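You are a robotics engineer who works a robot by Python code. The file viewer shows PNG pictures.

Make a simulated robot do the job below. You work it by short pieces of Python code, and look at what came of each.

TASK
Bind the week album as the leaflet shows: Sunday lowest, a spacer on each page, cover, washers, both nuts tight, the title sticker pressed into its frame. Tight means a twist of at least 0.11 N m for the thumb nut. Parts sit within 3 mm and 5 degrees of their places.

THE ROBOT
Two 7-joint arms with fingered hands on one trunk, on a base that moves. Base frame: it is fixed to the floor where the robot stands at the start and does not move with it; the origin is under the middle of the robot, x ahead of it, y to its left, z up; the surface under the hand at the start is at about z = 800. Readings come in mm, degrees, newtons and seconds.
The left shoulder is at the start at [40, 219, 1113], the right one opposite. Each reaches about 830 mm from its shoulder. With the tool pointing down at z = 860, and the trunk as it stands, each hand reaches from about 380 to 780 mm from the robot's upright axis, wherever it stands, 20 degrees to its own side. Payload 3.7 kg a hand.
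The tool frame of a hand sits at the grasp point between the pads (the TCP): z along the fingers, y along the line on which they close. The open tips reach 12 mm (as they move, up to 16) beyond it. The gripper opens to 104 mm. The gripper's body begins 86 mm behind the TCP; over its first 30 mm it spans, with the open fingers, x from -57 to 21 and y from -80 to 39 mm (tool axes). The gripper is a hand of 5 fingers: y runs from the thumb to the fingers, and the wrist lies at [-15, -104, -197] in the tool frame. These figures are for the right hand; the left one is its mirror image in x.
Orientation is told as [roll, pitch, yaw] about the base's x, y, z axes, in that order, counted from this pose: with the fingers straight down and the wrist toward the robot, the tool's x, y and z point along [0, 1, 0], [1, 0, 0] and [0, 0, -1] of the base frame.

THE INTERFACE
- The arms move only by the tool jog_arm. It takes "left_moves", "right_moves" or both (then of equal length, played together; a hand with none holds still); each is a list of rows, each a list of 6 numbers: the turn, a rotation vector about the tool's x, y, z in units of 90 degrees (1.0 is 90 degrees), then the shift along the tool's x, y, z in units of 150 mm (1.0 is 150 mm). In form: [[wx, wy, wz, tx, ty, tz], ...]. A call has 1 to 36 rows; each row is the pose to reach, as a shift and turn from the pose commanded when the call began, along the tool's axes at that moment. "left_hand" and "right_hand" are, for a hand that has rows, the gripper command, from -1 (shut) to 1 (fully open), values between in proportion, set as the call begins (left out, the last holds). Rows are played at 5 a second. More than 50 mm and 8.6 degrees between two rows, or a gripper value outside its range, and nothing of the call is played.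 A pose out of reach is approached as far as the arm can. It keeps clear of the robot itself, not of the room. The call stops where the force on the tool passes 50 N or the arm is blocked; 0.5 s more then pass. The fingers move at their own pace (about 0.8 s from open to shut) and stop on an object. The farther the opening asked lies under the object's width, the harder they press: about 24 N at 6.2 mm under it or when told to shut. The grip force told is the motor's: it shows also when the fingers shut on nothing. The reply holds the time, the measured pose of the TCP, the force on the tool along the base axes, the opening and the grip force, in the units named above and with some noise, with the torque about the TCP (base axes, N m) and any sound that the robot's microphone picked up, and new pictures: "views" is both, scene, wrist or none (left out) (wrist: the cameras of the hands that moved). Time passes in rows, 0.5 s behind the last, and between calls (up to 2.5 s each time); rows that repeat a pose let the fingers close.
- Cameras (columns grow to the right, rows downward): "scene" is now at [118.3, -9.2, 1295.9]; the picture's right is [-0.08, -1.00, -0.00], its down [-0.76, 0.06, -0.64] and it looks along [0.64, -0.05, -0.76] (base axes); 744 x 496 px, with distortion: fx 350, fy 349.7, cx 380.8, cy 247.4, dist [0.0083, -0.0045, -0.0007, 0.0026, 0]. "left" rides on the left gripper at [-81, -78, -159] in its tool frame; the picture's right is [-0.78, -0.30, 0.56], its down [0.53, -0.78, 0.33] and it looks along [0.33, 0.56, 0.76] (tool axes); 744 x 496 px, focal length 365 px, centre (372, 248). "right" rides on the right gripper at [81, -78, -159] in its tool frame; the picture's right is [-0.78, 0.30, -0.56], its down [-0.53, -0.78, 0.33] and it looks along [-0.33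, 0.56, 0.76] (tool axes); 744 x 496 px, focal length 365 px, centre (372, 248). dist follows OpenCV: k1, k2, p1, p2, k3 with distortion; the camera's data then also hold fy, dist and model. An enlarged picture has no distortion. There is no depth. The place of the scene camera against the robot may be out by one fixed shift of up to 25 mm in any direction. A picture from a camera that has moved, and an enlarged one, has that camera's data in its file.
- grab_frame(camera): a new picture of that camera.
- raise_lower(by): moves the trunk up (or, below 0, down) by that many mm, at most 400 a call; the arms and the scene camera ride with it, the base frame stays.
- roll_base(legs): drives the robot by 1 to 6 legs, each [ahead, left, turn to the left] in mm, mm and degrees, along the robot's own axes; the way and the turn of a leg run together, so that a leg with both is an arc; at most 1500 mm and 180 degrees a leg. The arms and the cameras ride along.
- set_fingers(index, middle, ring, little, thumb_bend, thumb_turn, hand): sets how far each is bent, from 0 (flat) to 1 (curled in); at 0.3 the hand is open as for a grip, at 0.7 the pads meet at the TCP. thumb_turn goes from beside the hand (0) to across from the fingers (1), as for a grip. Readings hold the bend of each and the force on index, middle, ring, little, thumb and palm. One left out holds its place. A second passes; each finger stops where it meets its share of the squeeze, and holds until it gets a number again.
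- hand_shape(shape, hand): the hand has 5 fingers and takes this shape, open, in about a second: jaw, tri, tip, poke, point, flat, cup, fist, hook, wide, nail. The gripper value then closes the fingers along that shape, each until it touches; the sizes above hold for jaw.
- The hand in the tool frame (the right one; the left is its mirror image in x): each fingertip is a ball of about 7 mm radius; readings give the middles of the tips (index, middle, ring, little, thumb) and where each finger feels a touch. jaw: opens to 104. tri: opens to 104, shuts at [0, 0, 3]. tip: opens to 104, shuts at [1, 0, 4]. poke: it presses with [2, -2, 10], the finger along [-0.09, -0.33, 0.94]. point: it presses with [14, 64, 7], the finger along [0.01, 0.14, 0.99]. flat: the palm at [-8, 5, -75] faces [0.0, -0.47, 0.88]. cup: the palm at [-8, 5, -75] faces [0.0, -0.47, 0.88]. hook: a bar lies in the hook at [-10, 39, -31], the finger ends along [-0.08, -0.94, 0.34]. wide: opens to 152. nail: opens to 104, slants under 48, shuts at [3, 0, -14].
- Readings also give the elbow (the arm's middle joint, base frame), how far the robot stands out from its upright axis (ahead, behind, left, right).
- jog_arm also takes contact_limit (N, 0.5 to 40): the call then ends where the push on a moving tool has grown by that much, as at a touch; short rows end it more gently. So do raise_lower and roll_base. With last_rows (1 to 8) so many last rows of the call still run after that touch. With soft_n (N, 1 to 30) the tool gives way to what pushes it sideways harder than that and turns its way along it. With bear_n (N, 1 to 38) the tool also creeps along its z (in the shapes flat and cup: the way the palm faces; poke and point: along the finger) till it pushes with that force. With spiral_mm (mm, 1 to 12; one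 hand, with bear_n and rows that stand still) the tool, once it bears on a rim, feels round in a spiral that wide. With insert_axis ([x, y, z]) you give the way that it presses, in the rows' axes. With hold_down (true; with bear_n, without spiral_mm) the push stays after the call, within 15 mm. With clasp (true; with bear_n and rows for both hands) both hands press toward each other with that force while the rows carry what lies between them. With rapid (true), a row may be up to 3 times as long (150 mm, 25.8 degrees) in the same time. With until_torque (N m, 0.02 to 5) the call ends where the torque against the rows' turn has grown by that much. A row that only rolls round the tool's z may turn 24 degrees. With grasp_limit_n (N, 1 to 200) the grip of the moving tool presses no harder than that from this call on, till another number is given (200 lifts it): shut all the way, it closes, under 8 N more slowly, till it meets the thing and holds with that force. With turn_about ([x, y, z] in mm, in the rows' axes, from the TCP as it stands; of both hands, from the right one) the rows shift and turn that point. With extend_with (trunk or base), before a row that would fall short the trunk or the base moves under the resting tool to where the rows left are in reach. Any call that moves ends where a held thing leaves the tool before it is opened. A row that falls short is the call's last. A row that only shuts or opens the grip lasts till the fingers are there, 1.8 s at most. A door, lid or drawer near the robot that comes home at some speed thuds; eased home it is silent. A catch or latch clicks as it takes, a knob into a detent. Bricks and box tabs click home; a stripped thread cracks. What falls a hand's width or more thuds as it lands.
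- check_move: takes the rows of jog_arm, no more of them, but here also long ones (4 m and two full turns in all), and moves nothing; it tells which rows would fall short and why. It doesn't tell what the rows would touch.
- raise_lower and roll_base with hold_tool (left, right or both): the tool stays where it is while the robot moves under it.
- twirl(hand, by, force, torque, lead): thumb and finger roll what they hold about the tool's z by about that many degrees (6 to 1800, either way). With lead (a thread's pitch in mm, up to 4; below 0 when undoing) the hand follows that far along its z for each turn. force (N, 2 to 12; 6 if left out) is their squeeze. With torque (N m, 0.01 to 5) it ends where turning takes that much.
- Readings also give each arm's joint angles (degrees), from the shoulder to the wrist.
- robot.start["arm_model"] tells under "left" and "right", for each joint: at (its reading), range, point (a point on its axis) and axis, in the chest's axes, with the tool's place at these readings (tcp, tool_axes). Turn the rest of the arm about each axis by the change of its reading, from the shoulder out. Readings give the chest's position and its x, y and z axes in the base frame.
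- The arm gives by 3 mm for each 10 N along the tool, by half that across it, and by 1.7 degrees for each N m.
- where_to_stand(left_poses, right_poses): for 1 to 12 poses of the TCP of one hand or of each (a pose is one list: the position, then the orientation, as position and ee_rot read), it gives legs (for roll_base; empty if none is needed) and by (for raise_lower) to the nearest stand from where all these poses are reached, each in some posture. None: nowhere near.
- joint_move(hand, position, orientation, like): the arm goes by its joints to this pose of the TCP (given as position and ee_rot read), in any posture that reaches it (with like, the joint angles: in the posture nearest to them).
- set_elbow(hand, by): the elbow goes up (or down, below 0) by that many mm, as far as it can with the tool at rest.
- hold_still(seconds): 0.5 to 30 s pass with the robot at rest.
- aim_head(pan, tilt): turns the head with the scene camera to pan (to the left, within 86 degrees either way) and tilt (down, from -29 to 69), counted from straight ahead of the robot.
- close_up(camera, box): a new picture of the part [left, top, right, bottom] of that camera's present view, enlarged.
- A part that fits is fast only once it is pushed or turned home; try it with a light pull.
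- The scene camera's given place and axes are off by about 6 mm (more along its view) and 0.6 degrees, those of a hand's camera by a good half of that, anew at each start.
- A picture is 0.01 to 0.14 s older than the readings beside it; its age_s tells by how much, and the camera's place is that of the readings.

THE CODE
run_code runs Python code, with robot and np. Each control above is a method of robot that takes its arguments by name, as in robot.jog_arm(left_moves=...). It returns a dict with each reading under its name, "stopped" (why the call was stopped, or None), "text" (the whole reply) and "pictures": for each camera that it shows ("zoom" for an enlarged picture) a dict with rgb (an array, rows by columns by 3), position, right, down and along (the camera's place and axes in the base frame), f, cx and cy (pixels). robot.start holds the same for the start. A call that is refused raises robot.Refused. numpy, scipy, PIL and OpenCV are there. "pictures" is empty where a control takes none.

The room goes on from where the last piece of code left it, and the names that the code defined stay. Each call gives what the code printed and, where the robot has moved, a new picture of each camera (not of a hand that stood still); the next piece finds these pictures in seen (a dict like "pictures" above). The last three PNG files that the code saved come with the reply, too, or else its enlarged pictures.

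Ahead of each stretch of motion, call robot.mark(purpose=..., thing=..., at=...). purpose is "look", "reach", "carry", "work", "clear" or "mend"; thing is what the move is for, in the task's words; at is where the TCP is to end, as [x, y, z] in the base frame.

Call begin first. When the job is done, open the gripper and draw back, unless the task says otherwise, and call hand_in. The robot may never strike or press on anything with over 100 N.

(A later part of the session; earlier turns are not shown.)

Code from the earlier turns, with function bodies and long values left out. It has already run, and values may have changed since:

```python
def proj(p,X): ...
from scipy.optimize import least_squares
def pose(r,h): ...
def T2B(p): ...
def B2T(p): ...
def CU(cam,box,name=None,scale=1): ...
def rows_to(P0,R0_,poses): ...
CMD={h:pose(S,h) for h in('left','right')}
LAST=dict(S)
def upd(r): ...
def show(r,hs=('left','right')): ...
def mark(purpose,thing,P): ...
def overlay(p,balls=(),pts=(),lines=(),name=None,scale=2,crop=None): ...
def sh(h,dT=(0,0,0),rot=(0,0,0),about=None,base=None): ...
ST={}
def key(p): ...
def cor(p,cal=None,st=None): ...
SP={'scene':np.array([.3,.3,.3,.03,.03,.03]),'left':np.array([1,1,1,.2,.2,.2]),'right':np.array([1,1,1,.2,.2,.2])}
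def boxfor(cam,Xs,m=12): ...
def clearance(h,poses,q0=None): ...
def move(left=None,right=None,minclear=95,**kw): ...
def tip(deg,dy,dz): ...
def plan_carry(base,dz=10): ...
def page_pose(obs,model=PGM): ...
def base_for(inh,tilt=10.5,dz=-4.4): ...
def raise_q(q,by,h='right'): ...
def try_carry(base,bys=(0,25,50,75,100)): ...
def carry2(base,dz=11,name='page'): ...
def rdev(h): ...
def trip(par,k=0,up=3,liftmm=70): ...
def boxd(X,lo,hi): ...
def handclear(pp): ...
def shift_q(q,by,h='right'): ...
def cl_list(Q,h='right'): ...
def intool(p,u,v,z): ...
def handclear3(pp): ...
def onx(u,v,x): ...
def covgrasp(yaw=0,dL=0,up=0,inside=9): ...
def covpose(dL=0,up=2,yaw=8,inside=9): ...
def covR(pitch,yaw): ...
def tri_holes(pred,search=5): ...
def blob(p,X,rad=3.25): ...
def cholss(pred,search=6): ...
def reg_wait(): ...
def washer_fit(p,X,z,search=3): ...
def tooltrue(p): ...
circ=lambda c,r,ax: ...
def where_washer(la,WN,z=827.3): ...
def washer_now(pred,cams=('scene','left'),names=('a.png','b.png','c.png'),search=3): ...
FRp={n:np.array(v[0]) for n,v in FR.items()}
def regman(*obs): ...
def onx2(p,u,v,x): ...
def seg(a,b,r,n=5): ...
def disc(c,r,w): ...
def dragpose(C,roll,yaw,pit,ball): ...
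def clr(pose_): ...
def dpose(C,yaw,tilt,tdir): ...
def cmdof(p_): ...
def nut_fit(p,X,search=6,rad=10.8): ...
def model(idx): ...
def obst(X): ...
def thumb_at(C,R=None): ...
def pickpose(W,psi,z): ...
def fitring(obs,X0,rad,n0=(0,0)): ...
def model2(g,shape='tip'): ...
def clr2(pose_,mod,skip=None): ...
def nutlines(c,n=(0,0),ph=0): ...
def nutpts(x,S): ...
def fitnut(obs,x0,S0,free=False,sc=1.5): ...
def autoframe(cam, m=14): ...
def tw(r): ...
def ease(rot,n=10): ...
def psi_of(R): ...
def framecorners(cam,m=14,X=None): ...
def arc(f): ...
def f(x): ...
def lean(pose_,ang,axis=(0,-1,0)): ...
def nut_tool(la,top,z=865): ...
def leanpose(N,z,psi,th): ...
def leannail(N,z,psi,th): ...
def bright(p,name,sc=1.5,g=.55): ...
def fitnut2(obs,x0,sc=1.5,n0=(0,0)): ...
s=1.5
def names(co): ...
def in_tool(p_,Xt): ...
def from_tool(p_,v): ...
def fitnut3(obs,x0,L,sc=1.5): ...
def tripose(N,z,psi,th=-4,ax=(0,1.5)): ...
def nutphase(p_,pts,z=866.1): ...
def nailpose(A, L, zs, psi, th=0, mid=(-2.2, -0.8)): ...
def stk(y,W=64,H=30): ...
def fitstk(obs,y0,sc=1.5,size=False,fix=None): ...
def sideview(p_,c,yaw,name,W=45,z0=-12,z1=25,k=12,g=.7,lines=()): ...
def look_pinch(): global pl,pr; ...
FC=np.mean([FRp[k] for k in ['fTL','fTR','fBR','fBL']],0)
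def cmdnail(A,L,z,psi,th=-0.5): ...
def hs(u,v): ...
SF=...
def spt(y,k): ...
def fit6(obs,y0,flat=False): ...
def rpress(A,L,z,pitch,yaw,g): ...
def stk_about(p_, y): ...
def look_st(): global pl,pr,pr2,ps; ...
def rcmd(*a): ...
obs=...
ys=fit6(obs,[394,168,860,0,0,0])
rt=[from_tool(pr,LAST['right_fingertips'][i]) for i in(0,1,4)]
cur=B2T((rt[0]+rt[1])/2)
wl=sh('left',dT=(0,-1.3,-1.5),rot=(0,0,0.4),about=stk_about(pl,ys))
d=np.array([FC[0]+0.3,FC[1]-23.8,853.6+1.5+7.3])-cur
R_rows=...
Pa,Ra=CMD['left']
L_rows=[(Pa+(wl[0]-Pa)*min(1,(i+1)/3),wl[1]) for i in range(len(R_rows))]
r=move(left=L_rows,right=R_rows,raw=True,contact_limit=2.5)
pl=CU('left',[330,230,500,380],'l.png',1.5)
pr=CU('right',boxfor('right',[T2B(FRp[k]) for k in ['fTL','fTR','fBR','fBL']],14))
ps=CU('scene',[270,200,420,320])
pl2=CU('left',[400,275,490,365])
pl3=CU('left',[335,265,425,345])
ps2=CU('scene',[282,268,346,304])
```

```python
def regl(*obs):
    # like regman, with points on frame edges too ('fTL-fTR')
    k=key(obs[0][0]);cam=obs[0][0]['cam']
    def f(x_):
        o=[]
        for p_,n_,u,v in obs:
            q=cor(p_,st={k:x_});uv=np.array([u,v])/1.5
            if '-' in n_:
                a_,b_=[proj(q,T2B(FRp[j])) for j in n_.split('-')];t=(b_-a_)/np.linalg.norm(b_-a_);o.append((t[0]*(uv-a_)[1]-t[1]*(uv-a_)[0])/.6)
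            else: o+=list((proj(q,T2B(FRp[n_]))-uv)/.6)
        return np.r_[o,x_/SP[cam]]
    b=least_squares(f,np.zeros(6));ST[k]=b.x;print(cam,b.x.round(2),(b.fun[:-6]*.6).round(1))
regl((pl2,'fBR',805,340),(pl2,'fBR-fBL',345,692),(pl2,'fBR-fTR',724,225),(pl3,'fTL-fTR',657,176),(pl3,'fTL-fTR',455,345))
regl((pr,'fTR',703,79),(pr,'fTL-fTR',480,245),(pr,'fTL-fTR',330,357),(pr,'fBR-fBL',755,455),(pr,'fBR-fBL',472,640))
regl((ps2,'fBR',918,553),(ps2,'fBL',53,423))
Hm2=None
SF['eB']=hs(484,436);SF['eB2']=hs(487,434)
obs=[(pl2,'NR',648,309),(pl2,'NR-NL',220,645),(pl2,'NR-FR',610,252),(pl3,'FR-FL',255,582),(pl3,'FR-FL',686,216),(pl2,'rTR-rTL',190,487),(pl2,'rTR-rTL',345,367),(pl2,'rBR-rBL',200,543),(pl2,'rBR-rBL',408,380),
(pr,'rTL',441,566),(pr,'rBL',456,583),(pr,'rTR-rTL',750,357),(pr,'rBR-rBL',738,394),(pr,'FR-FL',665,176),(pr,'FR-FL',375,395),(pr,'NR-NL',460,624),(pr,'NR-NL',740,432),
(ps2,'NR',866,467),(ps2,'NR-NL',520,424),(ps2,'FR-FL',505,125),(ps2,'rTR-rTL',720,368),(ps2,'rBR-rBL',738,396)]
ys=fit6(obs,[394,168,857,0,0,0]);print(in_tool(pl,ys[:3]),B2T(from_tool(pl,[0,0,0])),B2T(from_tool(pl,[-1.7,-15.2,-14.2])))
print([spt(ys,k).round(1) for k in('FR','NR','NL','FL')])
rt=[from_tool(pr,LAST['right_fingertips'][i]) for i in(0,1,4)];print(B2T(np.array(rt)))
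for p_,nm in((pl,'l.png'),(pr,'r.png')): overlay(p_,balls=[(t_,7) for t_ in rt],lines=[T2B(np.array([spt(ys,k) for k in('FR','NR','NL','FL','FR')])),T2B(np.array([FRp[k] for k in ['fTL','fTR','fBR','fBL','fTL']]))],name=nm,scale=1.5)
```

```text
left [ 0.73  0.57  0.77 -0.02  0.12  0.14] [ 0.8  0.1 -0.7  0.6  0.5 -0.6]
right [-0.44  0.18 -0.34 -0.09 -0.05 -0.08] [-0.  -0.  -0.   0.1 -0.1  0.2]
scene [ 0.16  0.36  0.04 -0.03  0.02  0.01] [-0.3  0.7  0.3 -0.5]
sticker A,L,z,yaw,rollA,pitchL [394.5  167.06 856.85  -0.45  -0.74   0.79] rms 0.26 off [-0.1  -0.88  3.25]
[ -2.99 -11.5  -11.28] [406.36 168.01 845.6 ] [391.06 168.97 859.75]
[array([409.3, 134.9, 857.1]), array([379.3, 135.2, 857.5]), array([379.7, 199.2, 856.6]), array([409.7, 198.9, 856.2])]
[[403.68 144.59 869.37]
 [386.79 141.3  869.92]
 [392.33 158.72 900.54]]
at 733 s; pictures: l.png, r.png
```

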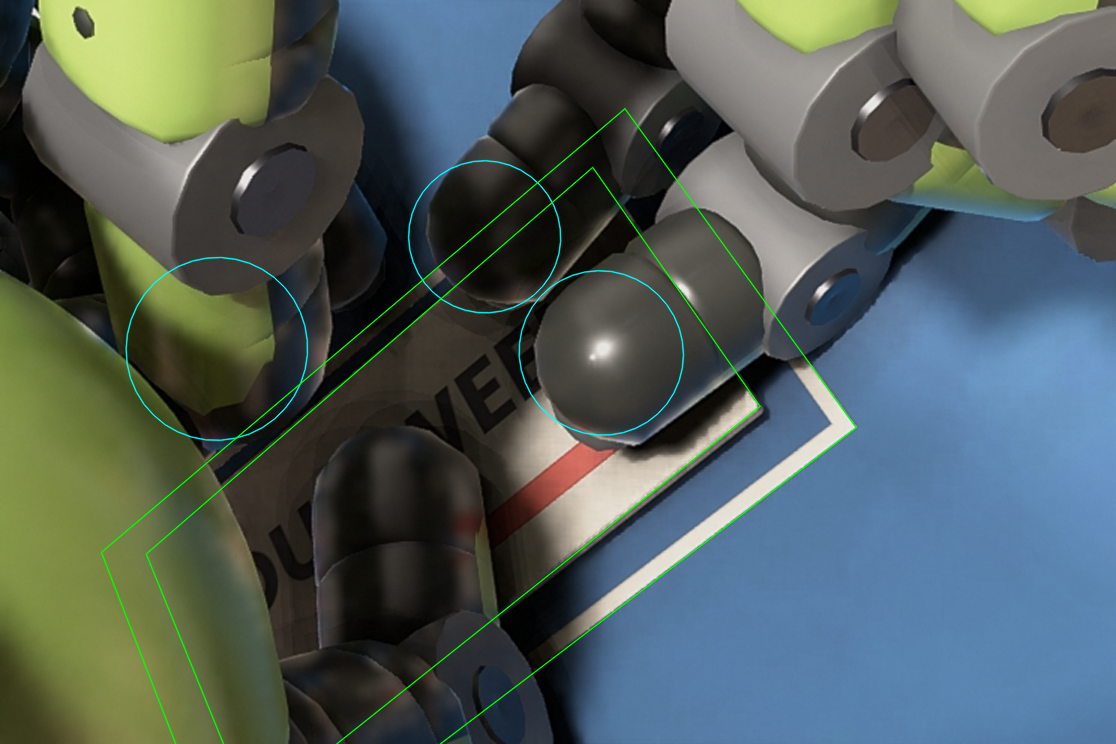

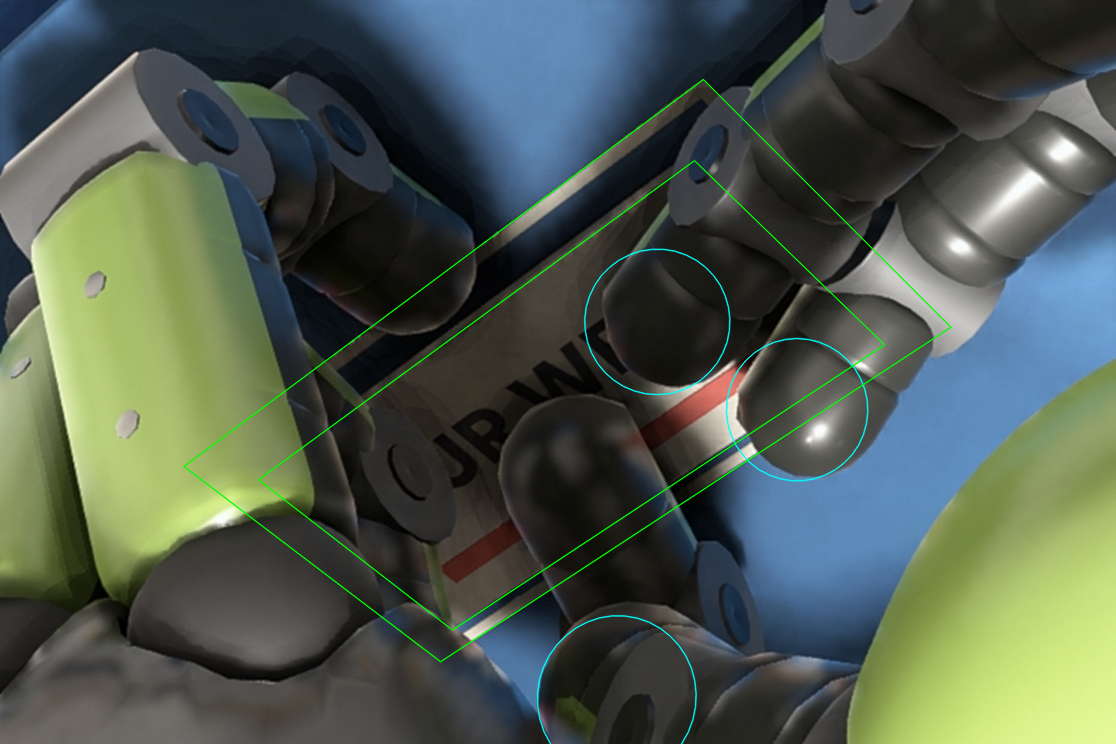

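```python
CMD['left']=wl
Pm,Rm=pose(LAST,'right');CMD['right']=(R_rows[6][0]+[0,0,2.3],R_rows[6][1]);print(B2T(Pm-CMD['right'][0]))
rows=[sh('right',dT=(0.4,0.7*min(1,i/3),-d_)) for i,d_ in enumerate((1.5,3,4,5,6,7,8),1)]
mark('work','title sticker',rows[-1][0])
r=move(right=rows,raw=True,contact_limit=3);show(r,['left'])
pl=CU('left',[330,230,500,380],'l.png',1.5)
pr=CU('right',boxfor('right',[T2B(FRp[k]) for k in ['fTL','fTR','fBR','fBL']],14));bright(pr,'r.png',g=.65)
pl2=CU('left',[400,275,490,365]);bright(pl2,'l2.png',g=.6)
```

```text
[ 6.32 -1.19  3.21]
t 734.1 stopped stopped in row 2 (right hand): the force on the tool changed by as much as was asked; the commanded pose now lies on the row's line, as far along as the tool got chest [1.9, 0.3, 1111.5]
right T [394.65 146.85 884.7 ] err [0. 0. 0.] [0. 0. 0.] F [-0.85  0.51  1.1 ] M [-0.06  0.02 -0.01] gap 20.8 gf 0.0 [0.0, 1.1, 0.1, 0.0, 0.1, 0.0]
   q [61.9, 25.3, -64.2, 109.8, -106.0, 85.4, -10.1] elb [ 374. -257.  982.] tips [[8.9, 17.0, 4.1], [-8.3, 16.8, 3.5], [-24.7, -6.3, -54.9], [-35.7, -7.8, -61.8], [-0.1, -17.9, 3.2]]
  >> right_touch: [-, [-8.4, 51.2, -25.9], -, -, -]
STOP: stopped in row 2 (right hand): the force on the tool changed by as much as was asked; the commanded pose now lies on the row's line, as far along as the tool got
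t 734.1 stopped stopped in row 2 (right hand): the force on the tool changed by as much as was asked; the commanded pose now lies on the row's line, as far along as the tool got chest [1.9, 0.3, 1111.5]
left T [407.43 167.46 845.7 ] err [ 2.13  2.69 -1.51] [-0.3   0.05 -0.27] F [ 0.19 -0.36  0.7 ] M [-0.    0.02  0.01] gap 15.8 gf 0.0 [0.0, 0.0, 0.0, 0.0, 0.0, 0.0]
   q [79.6, 40.5, -92.4, 123.4, 44.0, -69.5, 67.6] elb [ 188.  465. 1065.] tips [[-2.7, 14.8, -13.6], [9.4, -3.8, -46.9], [25.1, -7.0, -54.8], [36.4, -8.8, -62.0], [-1.7, -15.2, -14.2]]
  >> right_touch: [-, [-8.4, 51.2, -25.9], -, -, -]
at 734 s; pictures: scene, l.png, r.png, l2.png
```

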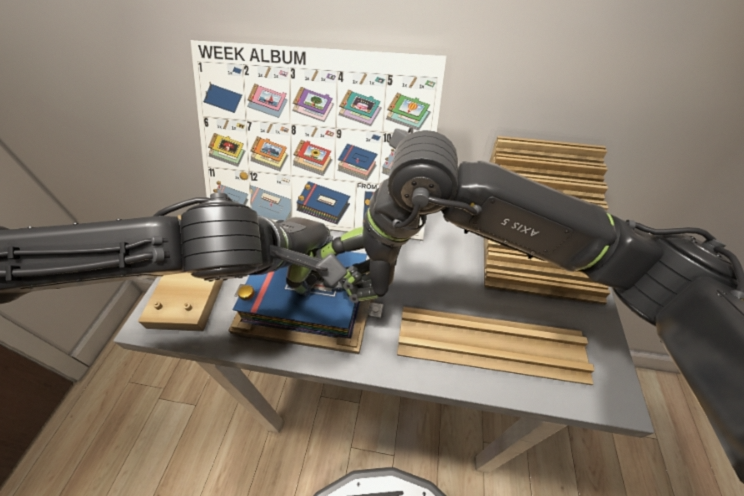

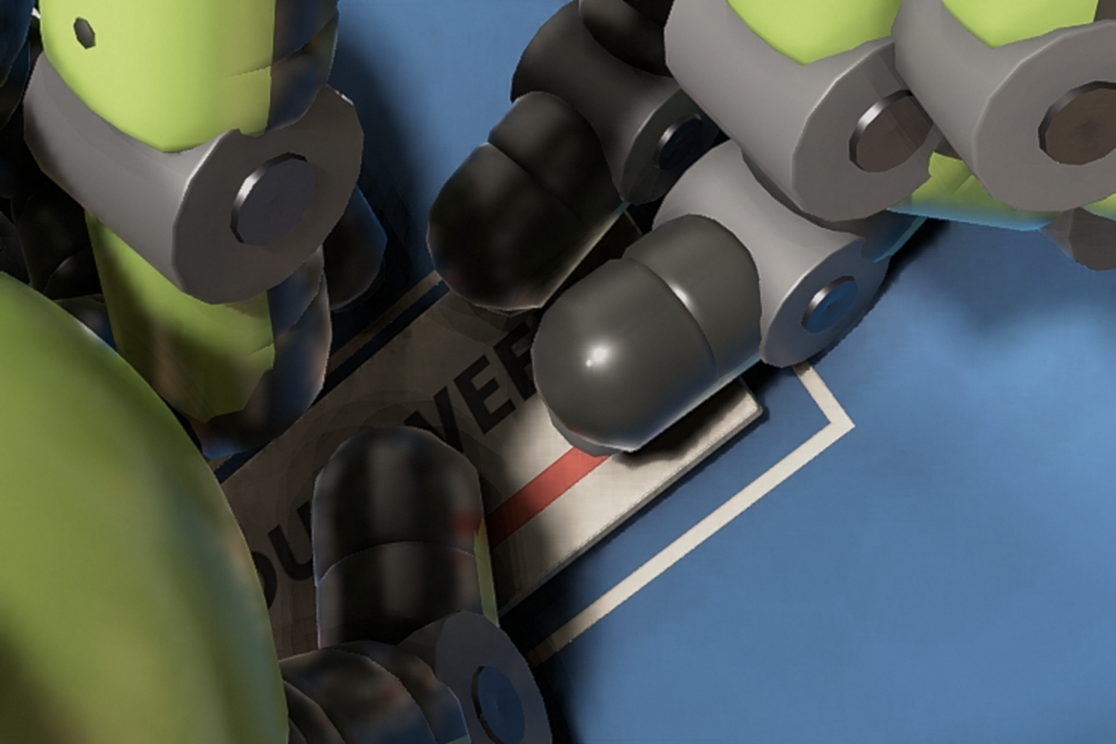

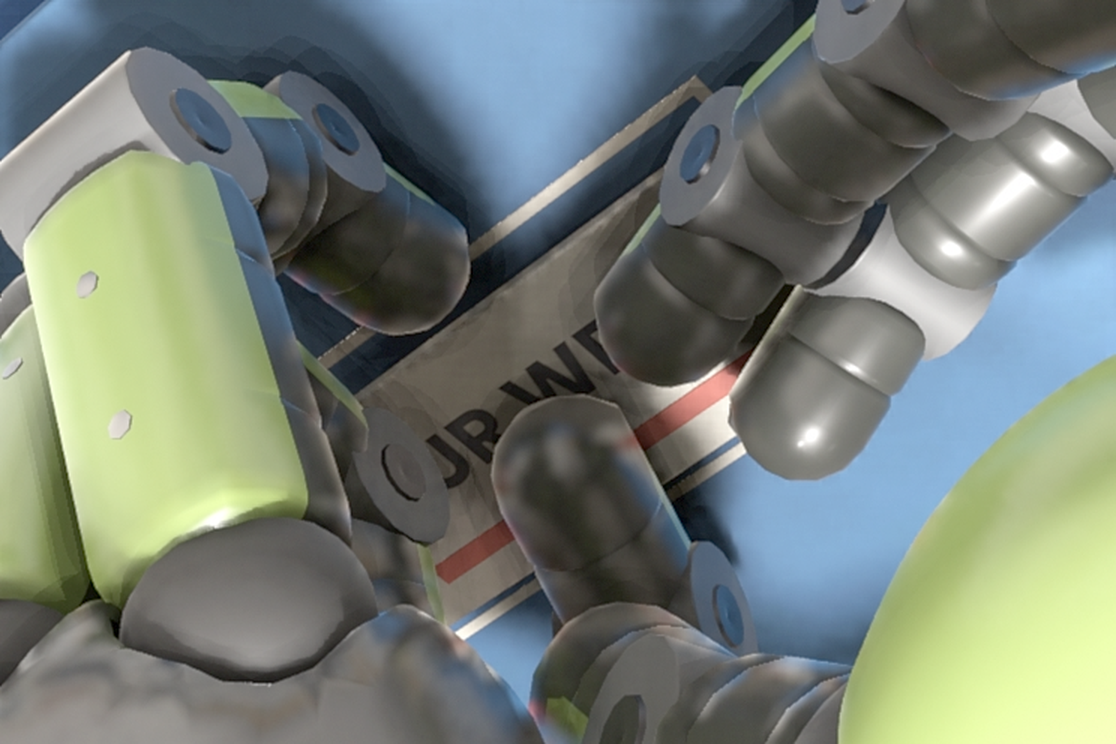

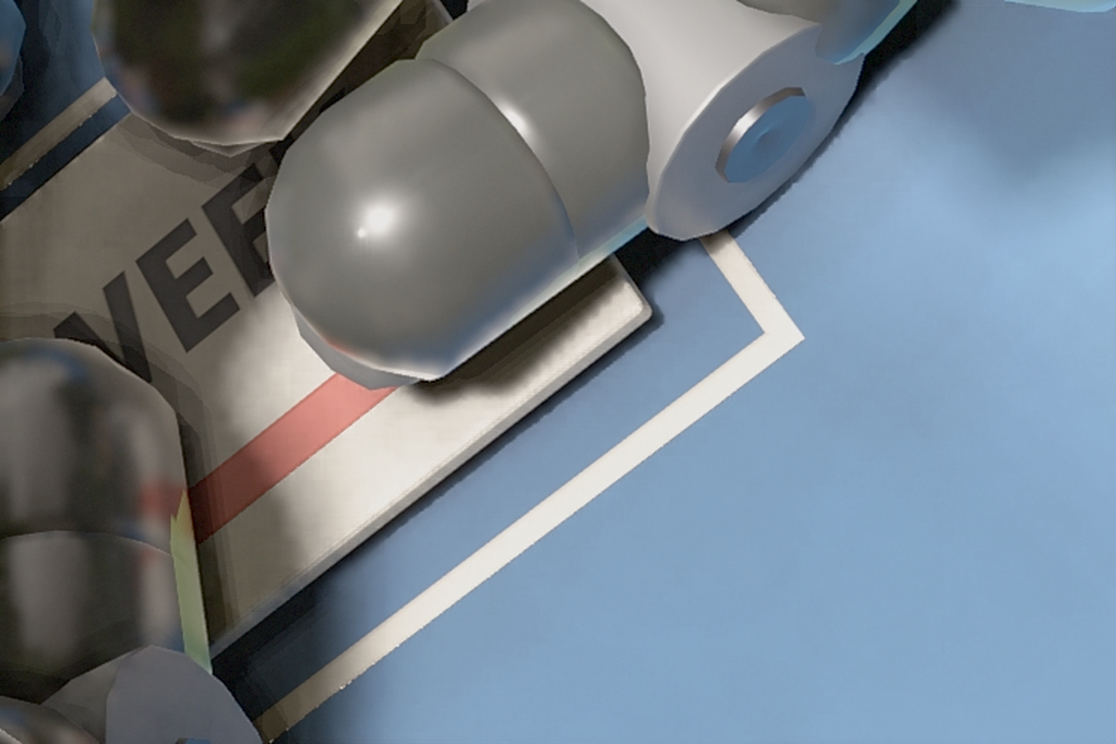

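```python
CMD['right']=(pose(LAST,'right')[0]-T2B([5.2,0.3,2.9]),R_rows[6][1])
rows=[sh('right',dT=(0.5*u,3*u,8*u)) for u in(.5,1)]
print(robot.check_move(right_moves=rows_to(*CMD['right'],rows))['text'])
mark('reach','title sticker',rows[-1][0])
r=move(right=rows,raw=True,contact_limit=4)
r=upd(robot.set_fingers(hand='right',index=0.53,middle=0.53,thumb_bend=0.70));show(r)
pl=CU('left',[330,230,500,380],'l.png',1.5)
pr=CU('right',boxfor('right',[T2B(FRp[k]) for k in ['fTL','fTR','fBR','fBL']],14));bright(pr,'r.png',g=.65)
ps=CU('scene',[270,200,420,320]);bright(ps,'s.png',g=.7)
```

```text
every row is in reach
right fingertips at the last pose, as now bent (base frame): [[428.0, 46.0, 877.0], [410.0, 48.0, 877.0], [392.0, 9.0, 927.0], [380.0, 4.0, 931.0], [421.0, 63.0, 909.0]]
t 734.9 stopped None chest [2.0, 0.5, 1111.5]
right T [395.78 149.39 894.3 ] err [ 5.83 -0.16  4.5 ] [-0.34  0.23 -0.37] F [0.   0.41 0.2 ] M [-0.01  0.03 -0.03] gap 21.2 gf 0.2 [0.0, 0.1, 0.1, 0.0, 0.0, 0.1]
   q [62.9, 24.5, -63.8, 109.4, -105.3, 86.1, -9.6] elb [ 378. -251.  983.] tips [[8.9, 17.0, 4.1], [-8.9, 17.5, 4.4], [-24.7, -6.3, -54.9], [-35.7, -7.8, -61.8], [-0.1, -17.9, 3.2]]
t 736.1 stopped None chest [1.9, 0.4, 1111.5]
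left T [407.31 167.53 845.8 ] err [ 2.01  2.77 -1.41] [-0.3   0.05 -0.27] F [-0.34  0.12  0.3 ] M [-0.01  0.03  0.04] gap 15.8 gf 0.0 [0.0, 0.0, 0.0, 0.1, 0.0, 0.0]
   q [79.6, 40.5, -92.4, 123.4, 44.0, -69.5, 67.6] elb [ 188.  465. 1065.] tips [[-2.7, 14.8, -13.6], [9.4, -3.8, -46.9], [25.1, -7.0, -54.8], [36.4, -8.8, -62.0], [-1.7, -15.2, -14.2]]
right T [395.88 149.41 894.7 ] err [ 5.93 -0.14  4.9 ] [-0.34  0.23 -0.37] F [0.13 0.75 1.9 ] M [-0.02  0.05 -0.03] gap 21.8 gf 1.9 [0.0, 2.3, 0.1, 0.0, 0.1, 0.0]
   q [62.9, 24.5, -63.7, 109.4, -105.3, 86.1, -9.6] elb [ 380. -252.  983.] tips [[6.0, 28.7, 3.7], [-11.0, 28.8, 4.8], [-24.7, -6.3, -54.9], [-35.7, -7.8, -61.8], [0.5, -7.8, 3.0]]
  >> right_touch: [-, [-10.7, 49.8, -4.1], -, -, -]
at 736 s; pictures: scene, right, l.png, r.png, s.png
```

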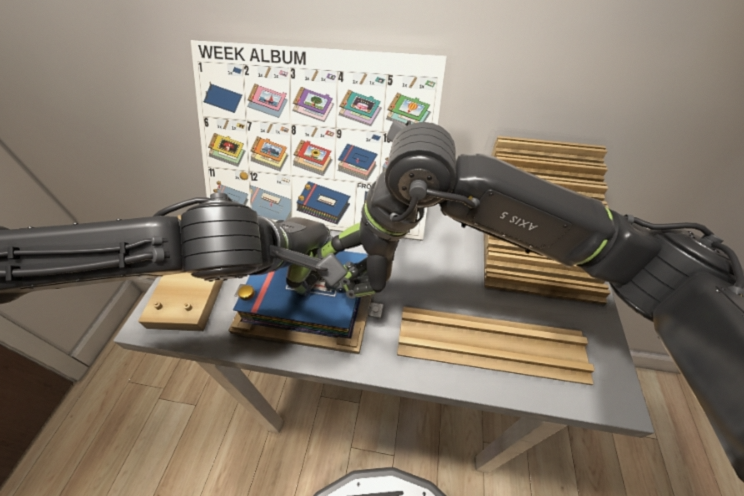

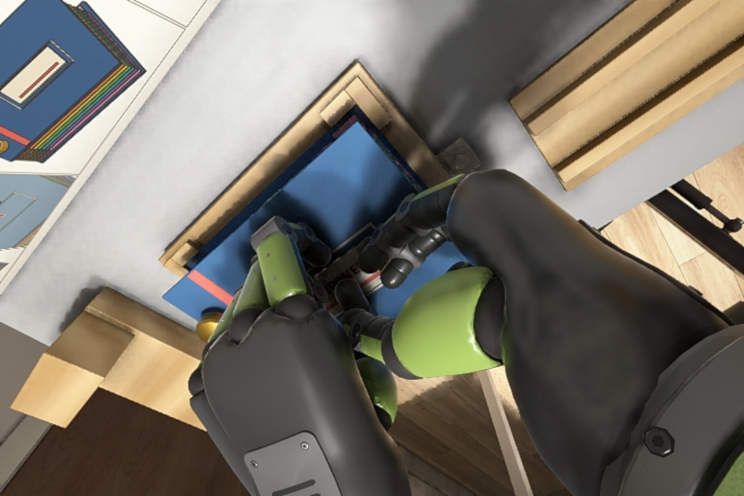

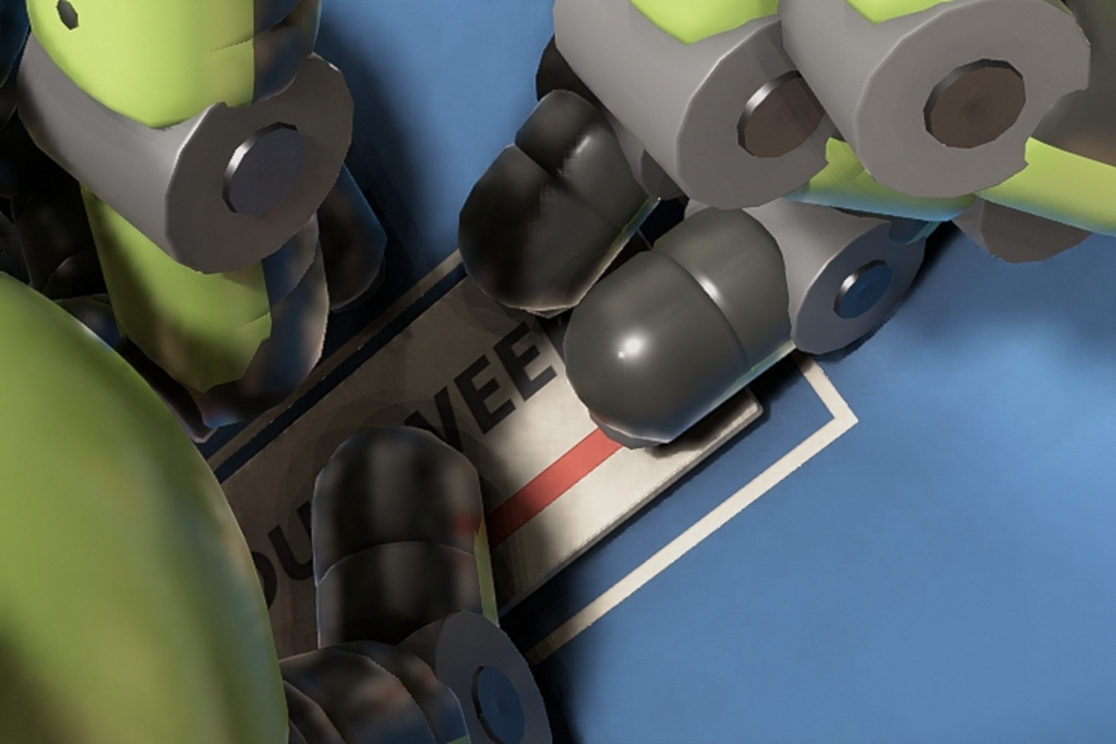

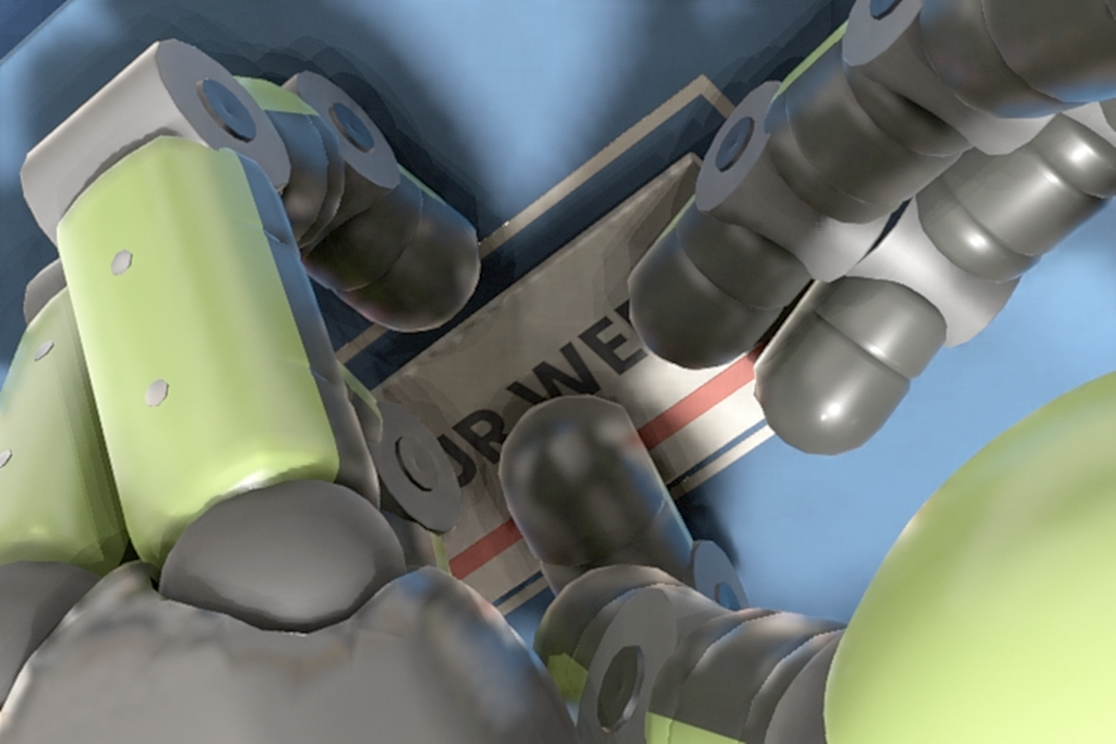

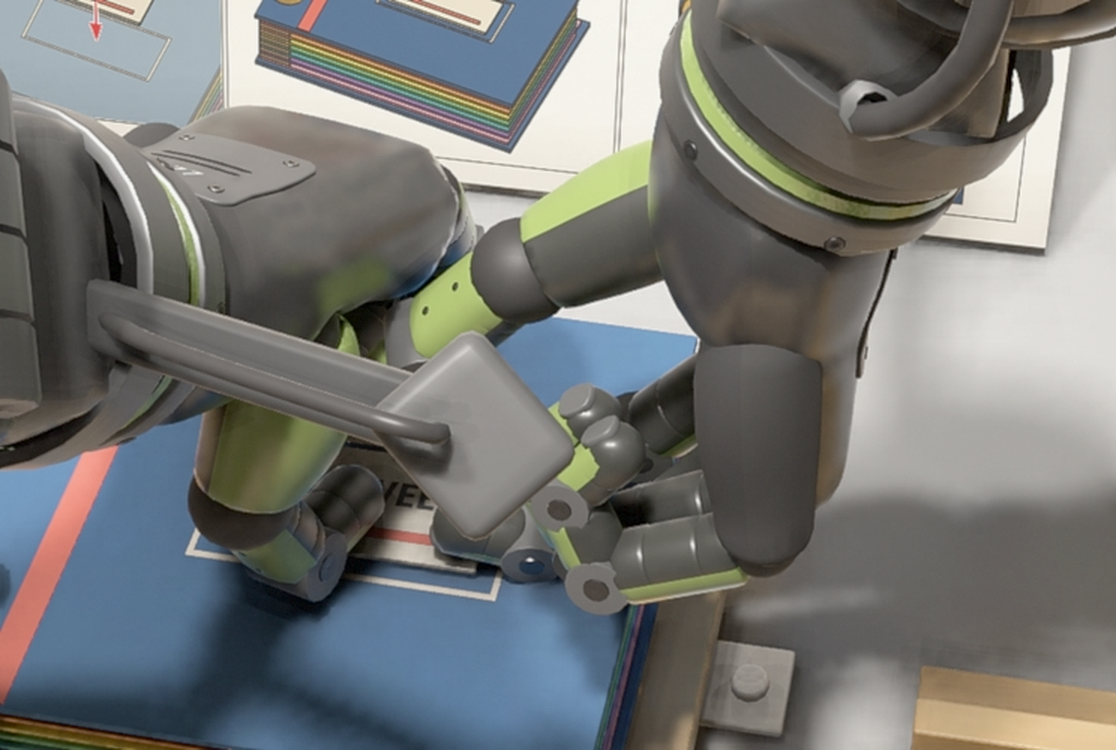

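```python
mark('reach','title sticker',CMD['right'][0])
r=upd(robot.set_fingers(hand='right',thumb_bend=0.82));show(r,['right'])
Pa,Ra=CMD['right'];kn=np.array([-10.7,49.8,-4.1]);piv_=Pa+Ra@kn
xa=B2T(Ra[:,0])
def kpose(dA,dL,dz,dp): return sh('right',dT=(dA,dL,dz),rot=xa*dp,about=piv_)
rows=[kpose(0,0.5,3,2),kpose(0,2,6,5.5),kpose(.3,6,7.5,9),kpose(.6,11,7.5,11.5),kpose(1,15,7,12.5),kpose(1,17,6,12.5)]
print([B2T(w_[1][:,2]).round(2) for w_ in rows[-1:]],B2T(rows[-1][0]))
print(robot.check_move(right_moves=rows_to(*CMD['right'],rows+[kpose(1,17,0,12.5)]))['text'])
c,Q,E=clearance('right',rows);print(c,Q[-1],E[-1])
pl=CU('left',[250,100,560,380],'l.png',1.5);pr=CU('right',[270,230,450,420],'r.png',1.5);ps=CU('scene',[270,200,420,320]);bright(ps,'s.png',g=.7)
```

```text
t 737.4 stopped None chest [1.8, 0.4, 1111.5]
right T [395.44 149.1  894.6 ] err [ 5.49 -0.45  4.8 ] [-0.46  0.31 -0.29] F [-0.76 -0.7   1.3 ] M [-0.01  0.04 -0.07] gap 3.3 gf 0.6 [0.1, 1.3, 0.0, 0.1, 0.0, 0.0]
   q [62.9, 24.5, -63.8, 109.4, -105.2, 86.2, -9.6] elb [ 380. -252.  983.] tips [[6.0, 28.7, 3.7], [-9.3, 27.7, 2.7], [-24.7, -6.3, -54.9], [-35.7, -7.8, -61.8], [4.9, 14.7, -8.3]]
  >> right_touch: [-, [-9.8, 49.5, -4.4], -, -, -]
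[array([-0.17,  0.95, -0.27])] [392.64 156.95 900.65]
every row is in reach
right fingertips at the last pose, as now bent (base frame): [[430.0, 54.0, 870.0], [414.0, 54.0, 871.0], [396.0, 9.0, 921.0], [384.0, 4.0, 924.0], [428.0, 46.0, 888.0]]
155.59900590151847 [  55.45   28.84  -59.42  111.74 -104.71   74.5   -15.74] [ 357.99 -278.6   958.6 ]
at 737 s; pictures: scene, right, l.png, r.png, s.png
```

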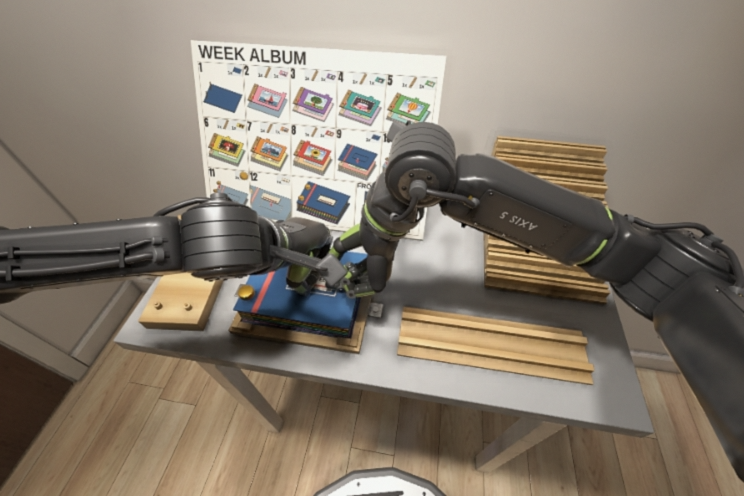

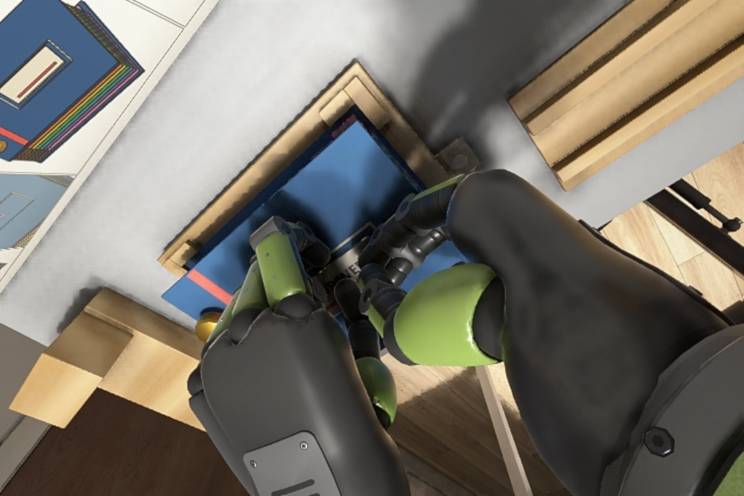

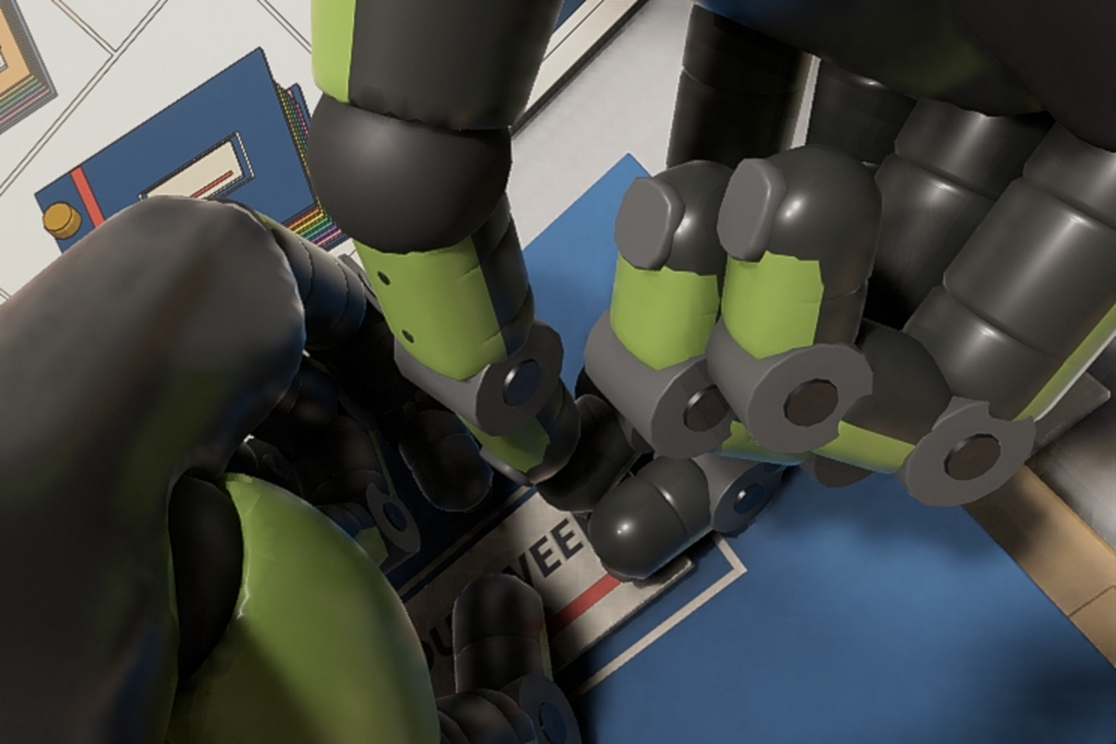

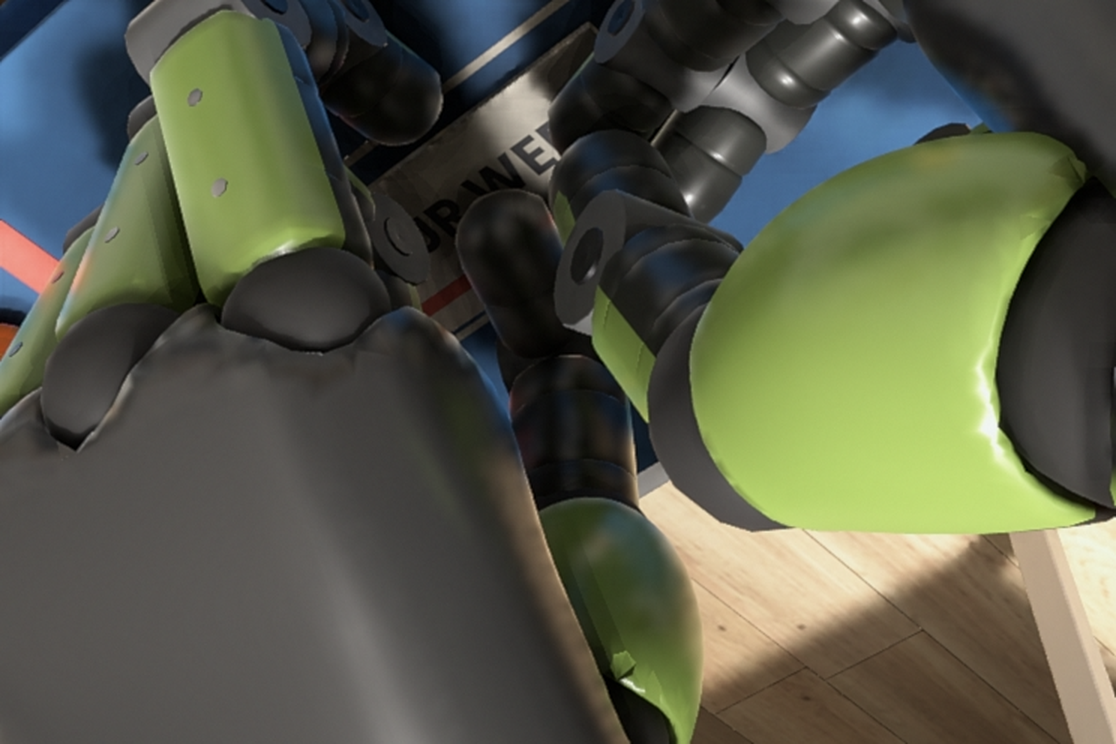

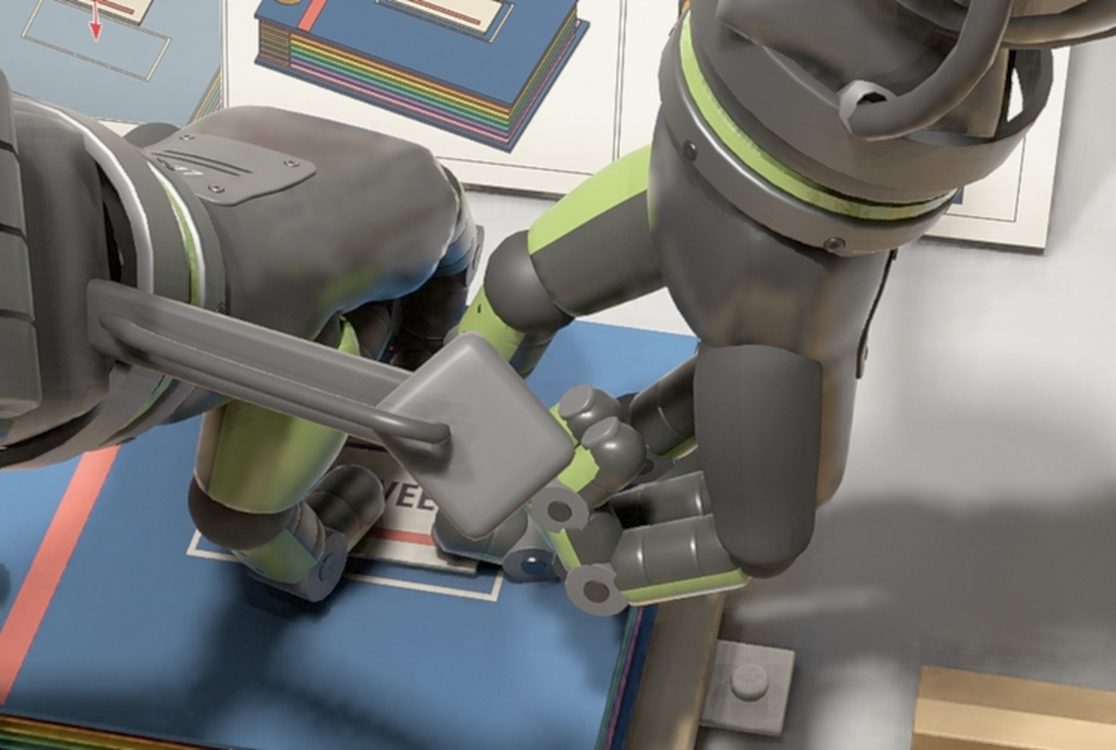

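```python
rows=[kpose(0,0.5,3,1.5),kpose(0,2,6.5,4),kpose(.3,6,8,6.5),kpose(.6,11,8.5,8.5),kpose(1,15.5,8.5,9.7),kpose(1,18,7.5,10)]
mark('work','title sticker',kpose(1,18,2,10)[0])
r=move(right=rows,raw=True,contact_limit=3.5,quiet=True)
if not r['stopped']:
    rows=[sh('right',dT=(0,0,-d_)) for d_ in(1.3,2.6,3.6,4.5,5.3,6.1,6.9,7.7,8.5,9.3)]
    r=move(right=rows,raw=True,contact_limit=2,quiet=True)
show(r)
pl=CU('left',[330,230,500,380],'l.png',1.5)
pr=CU('right',boxfor('right',[T2B(FRp[k]) for k in ['fTL','fTR','fBR','fBL']],14));bright(pr,'r.png',g=.55)
ps2=CU('scene',[282,268,346,304]);bright(ps2,'s.png',g=.55)
```

```text
STOP: stopped in row 9 (right hand): the force on the tool changed by as much as was asked; the commanded pose now lies on the row's line, as far along as the tool got
t 741.3 stopped stopped in row 9 (right hand): the force on the tool changed by as much as was asked; the commanded pose now lies on the row's line, as far along as the tool got chest [1.7, 0.4, 1111.6]
left T [407.41 167.56 846.  ] err [ 2.1   2.79 -1.21] [-0.31 -0.05 -0.27] F [0.05 1.04 1.2 ] M [-0.    0.01  0.01] gap 15.8 gf 0.1 [0.0, 0.0, 0.0, 0.1, 1.5, 0.0]
   q [79.6, 40.5, -92.4, 123.4, 44.0, -69.5, 67.6] elb [ 188.  465. 1065.] tips [[-2.7, 14.8, -13.6], [9.4, -3.8, -46.9], [25.1, -7.0, -54.8], [36.4, -8.8, -62.0], [-2.3, -13.9, -16.2]]
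right T [397.89 161.43 900.5 ] err [ 3.7 -0.6  0.1] [ 0.02  0.26 -0.17] F [0.51 0.02 3.  ] M [-0.06 -0.    0.02] gap 3.3 gf 1.5 [0.0, 3.3, 0.0, 0.1, 0.0, 0.0]
   q [58.1, 26.6, -60.5, 109.8, -104.7, 78.0, -13.7] elb [ 367. -268.  966.] tips [[6.0, 28.7, 3.7], [-11.1, 28.0, 3.3], [-24.7, -6.3, -54.9], [-35.7, -7.8, -61.8], [6.0, 14.4, -7.4]]
  >> left_touch: [-, -, -, -, [-3.3, -15.1, -8.5]]
  >> right_touch: [-, [-11.4, 49.6, -4.7], -, -, -]
at 741 s; pictures: scene, right, l.png, r.png, s.png
```

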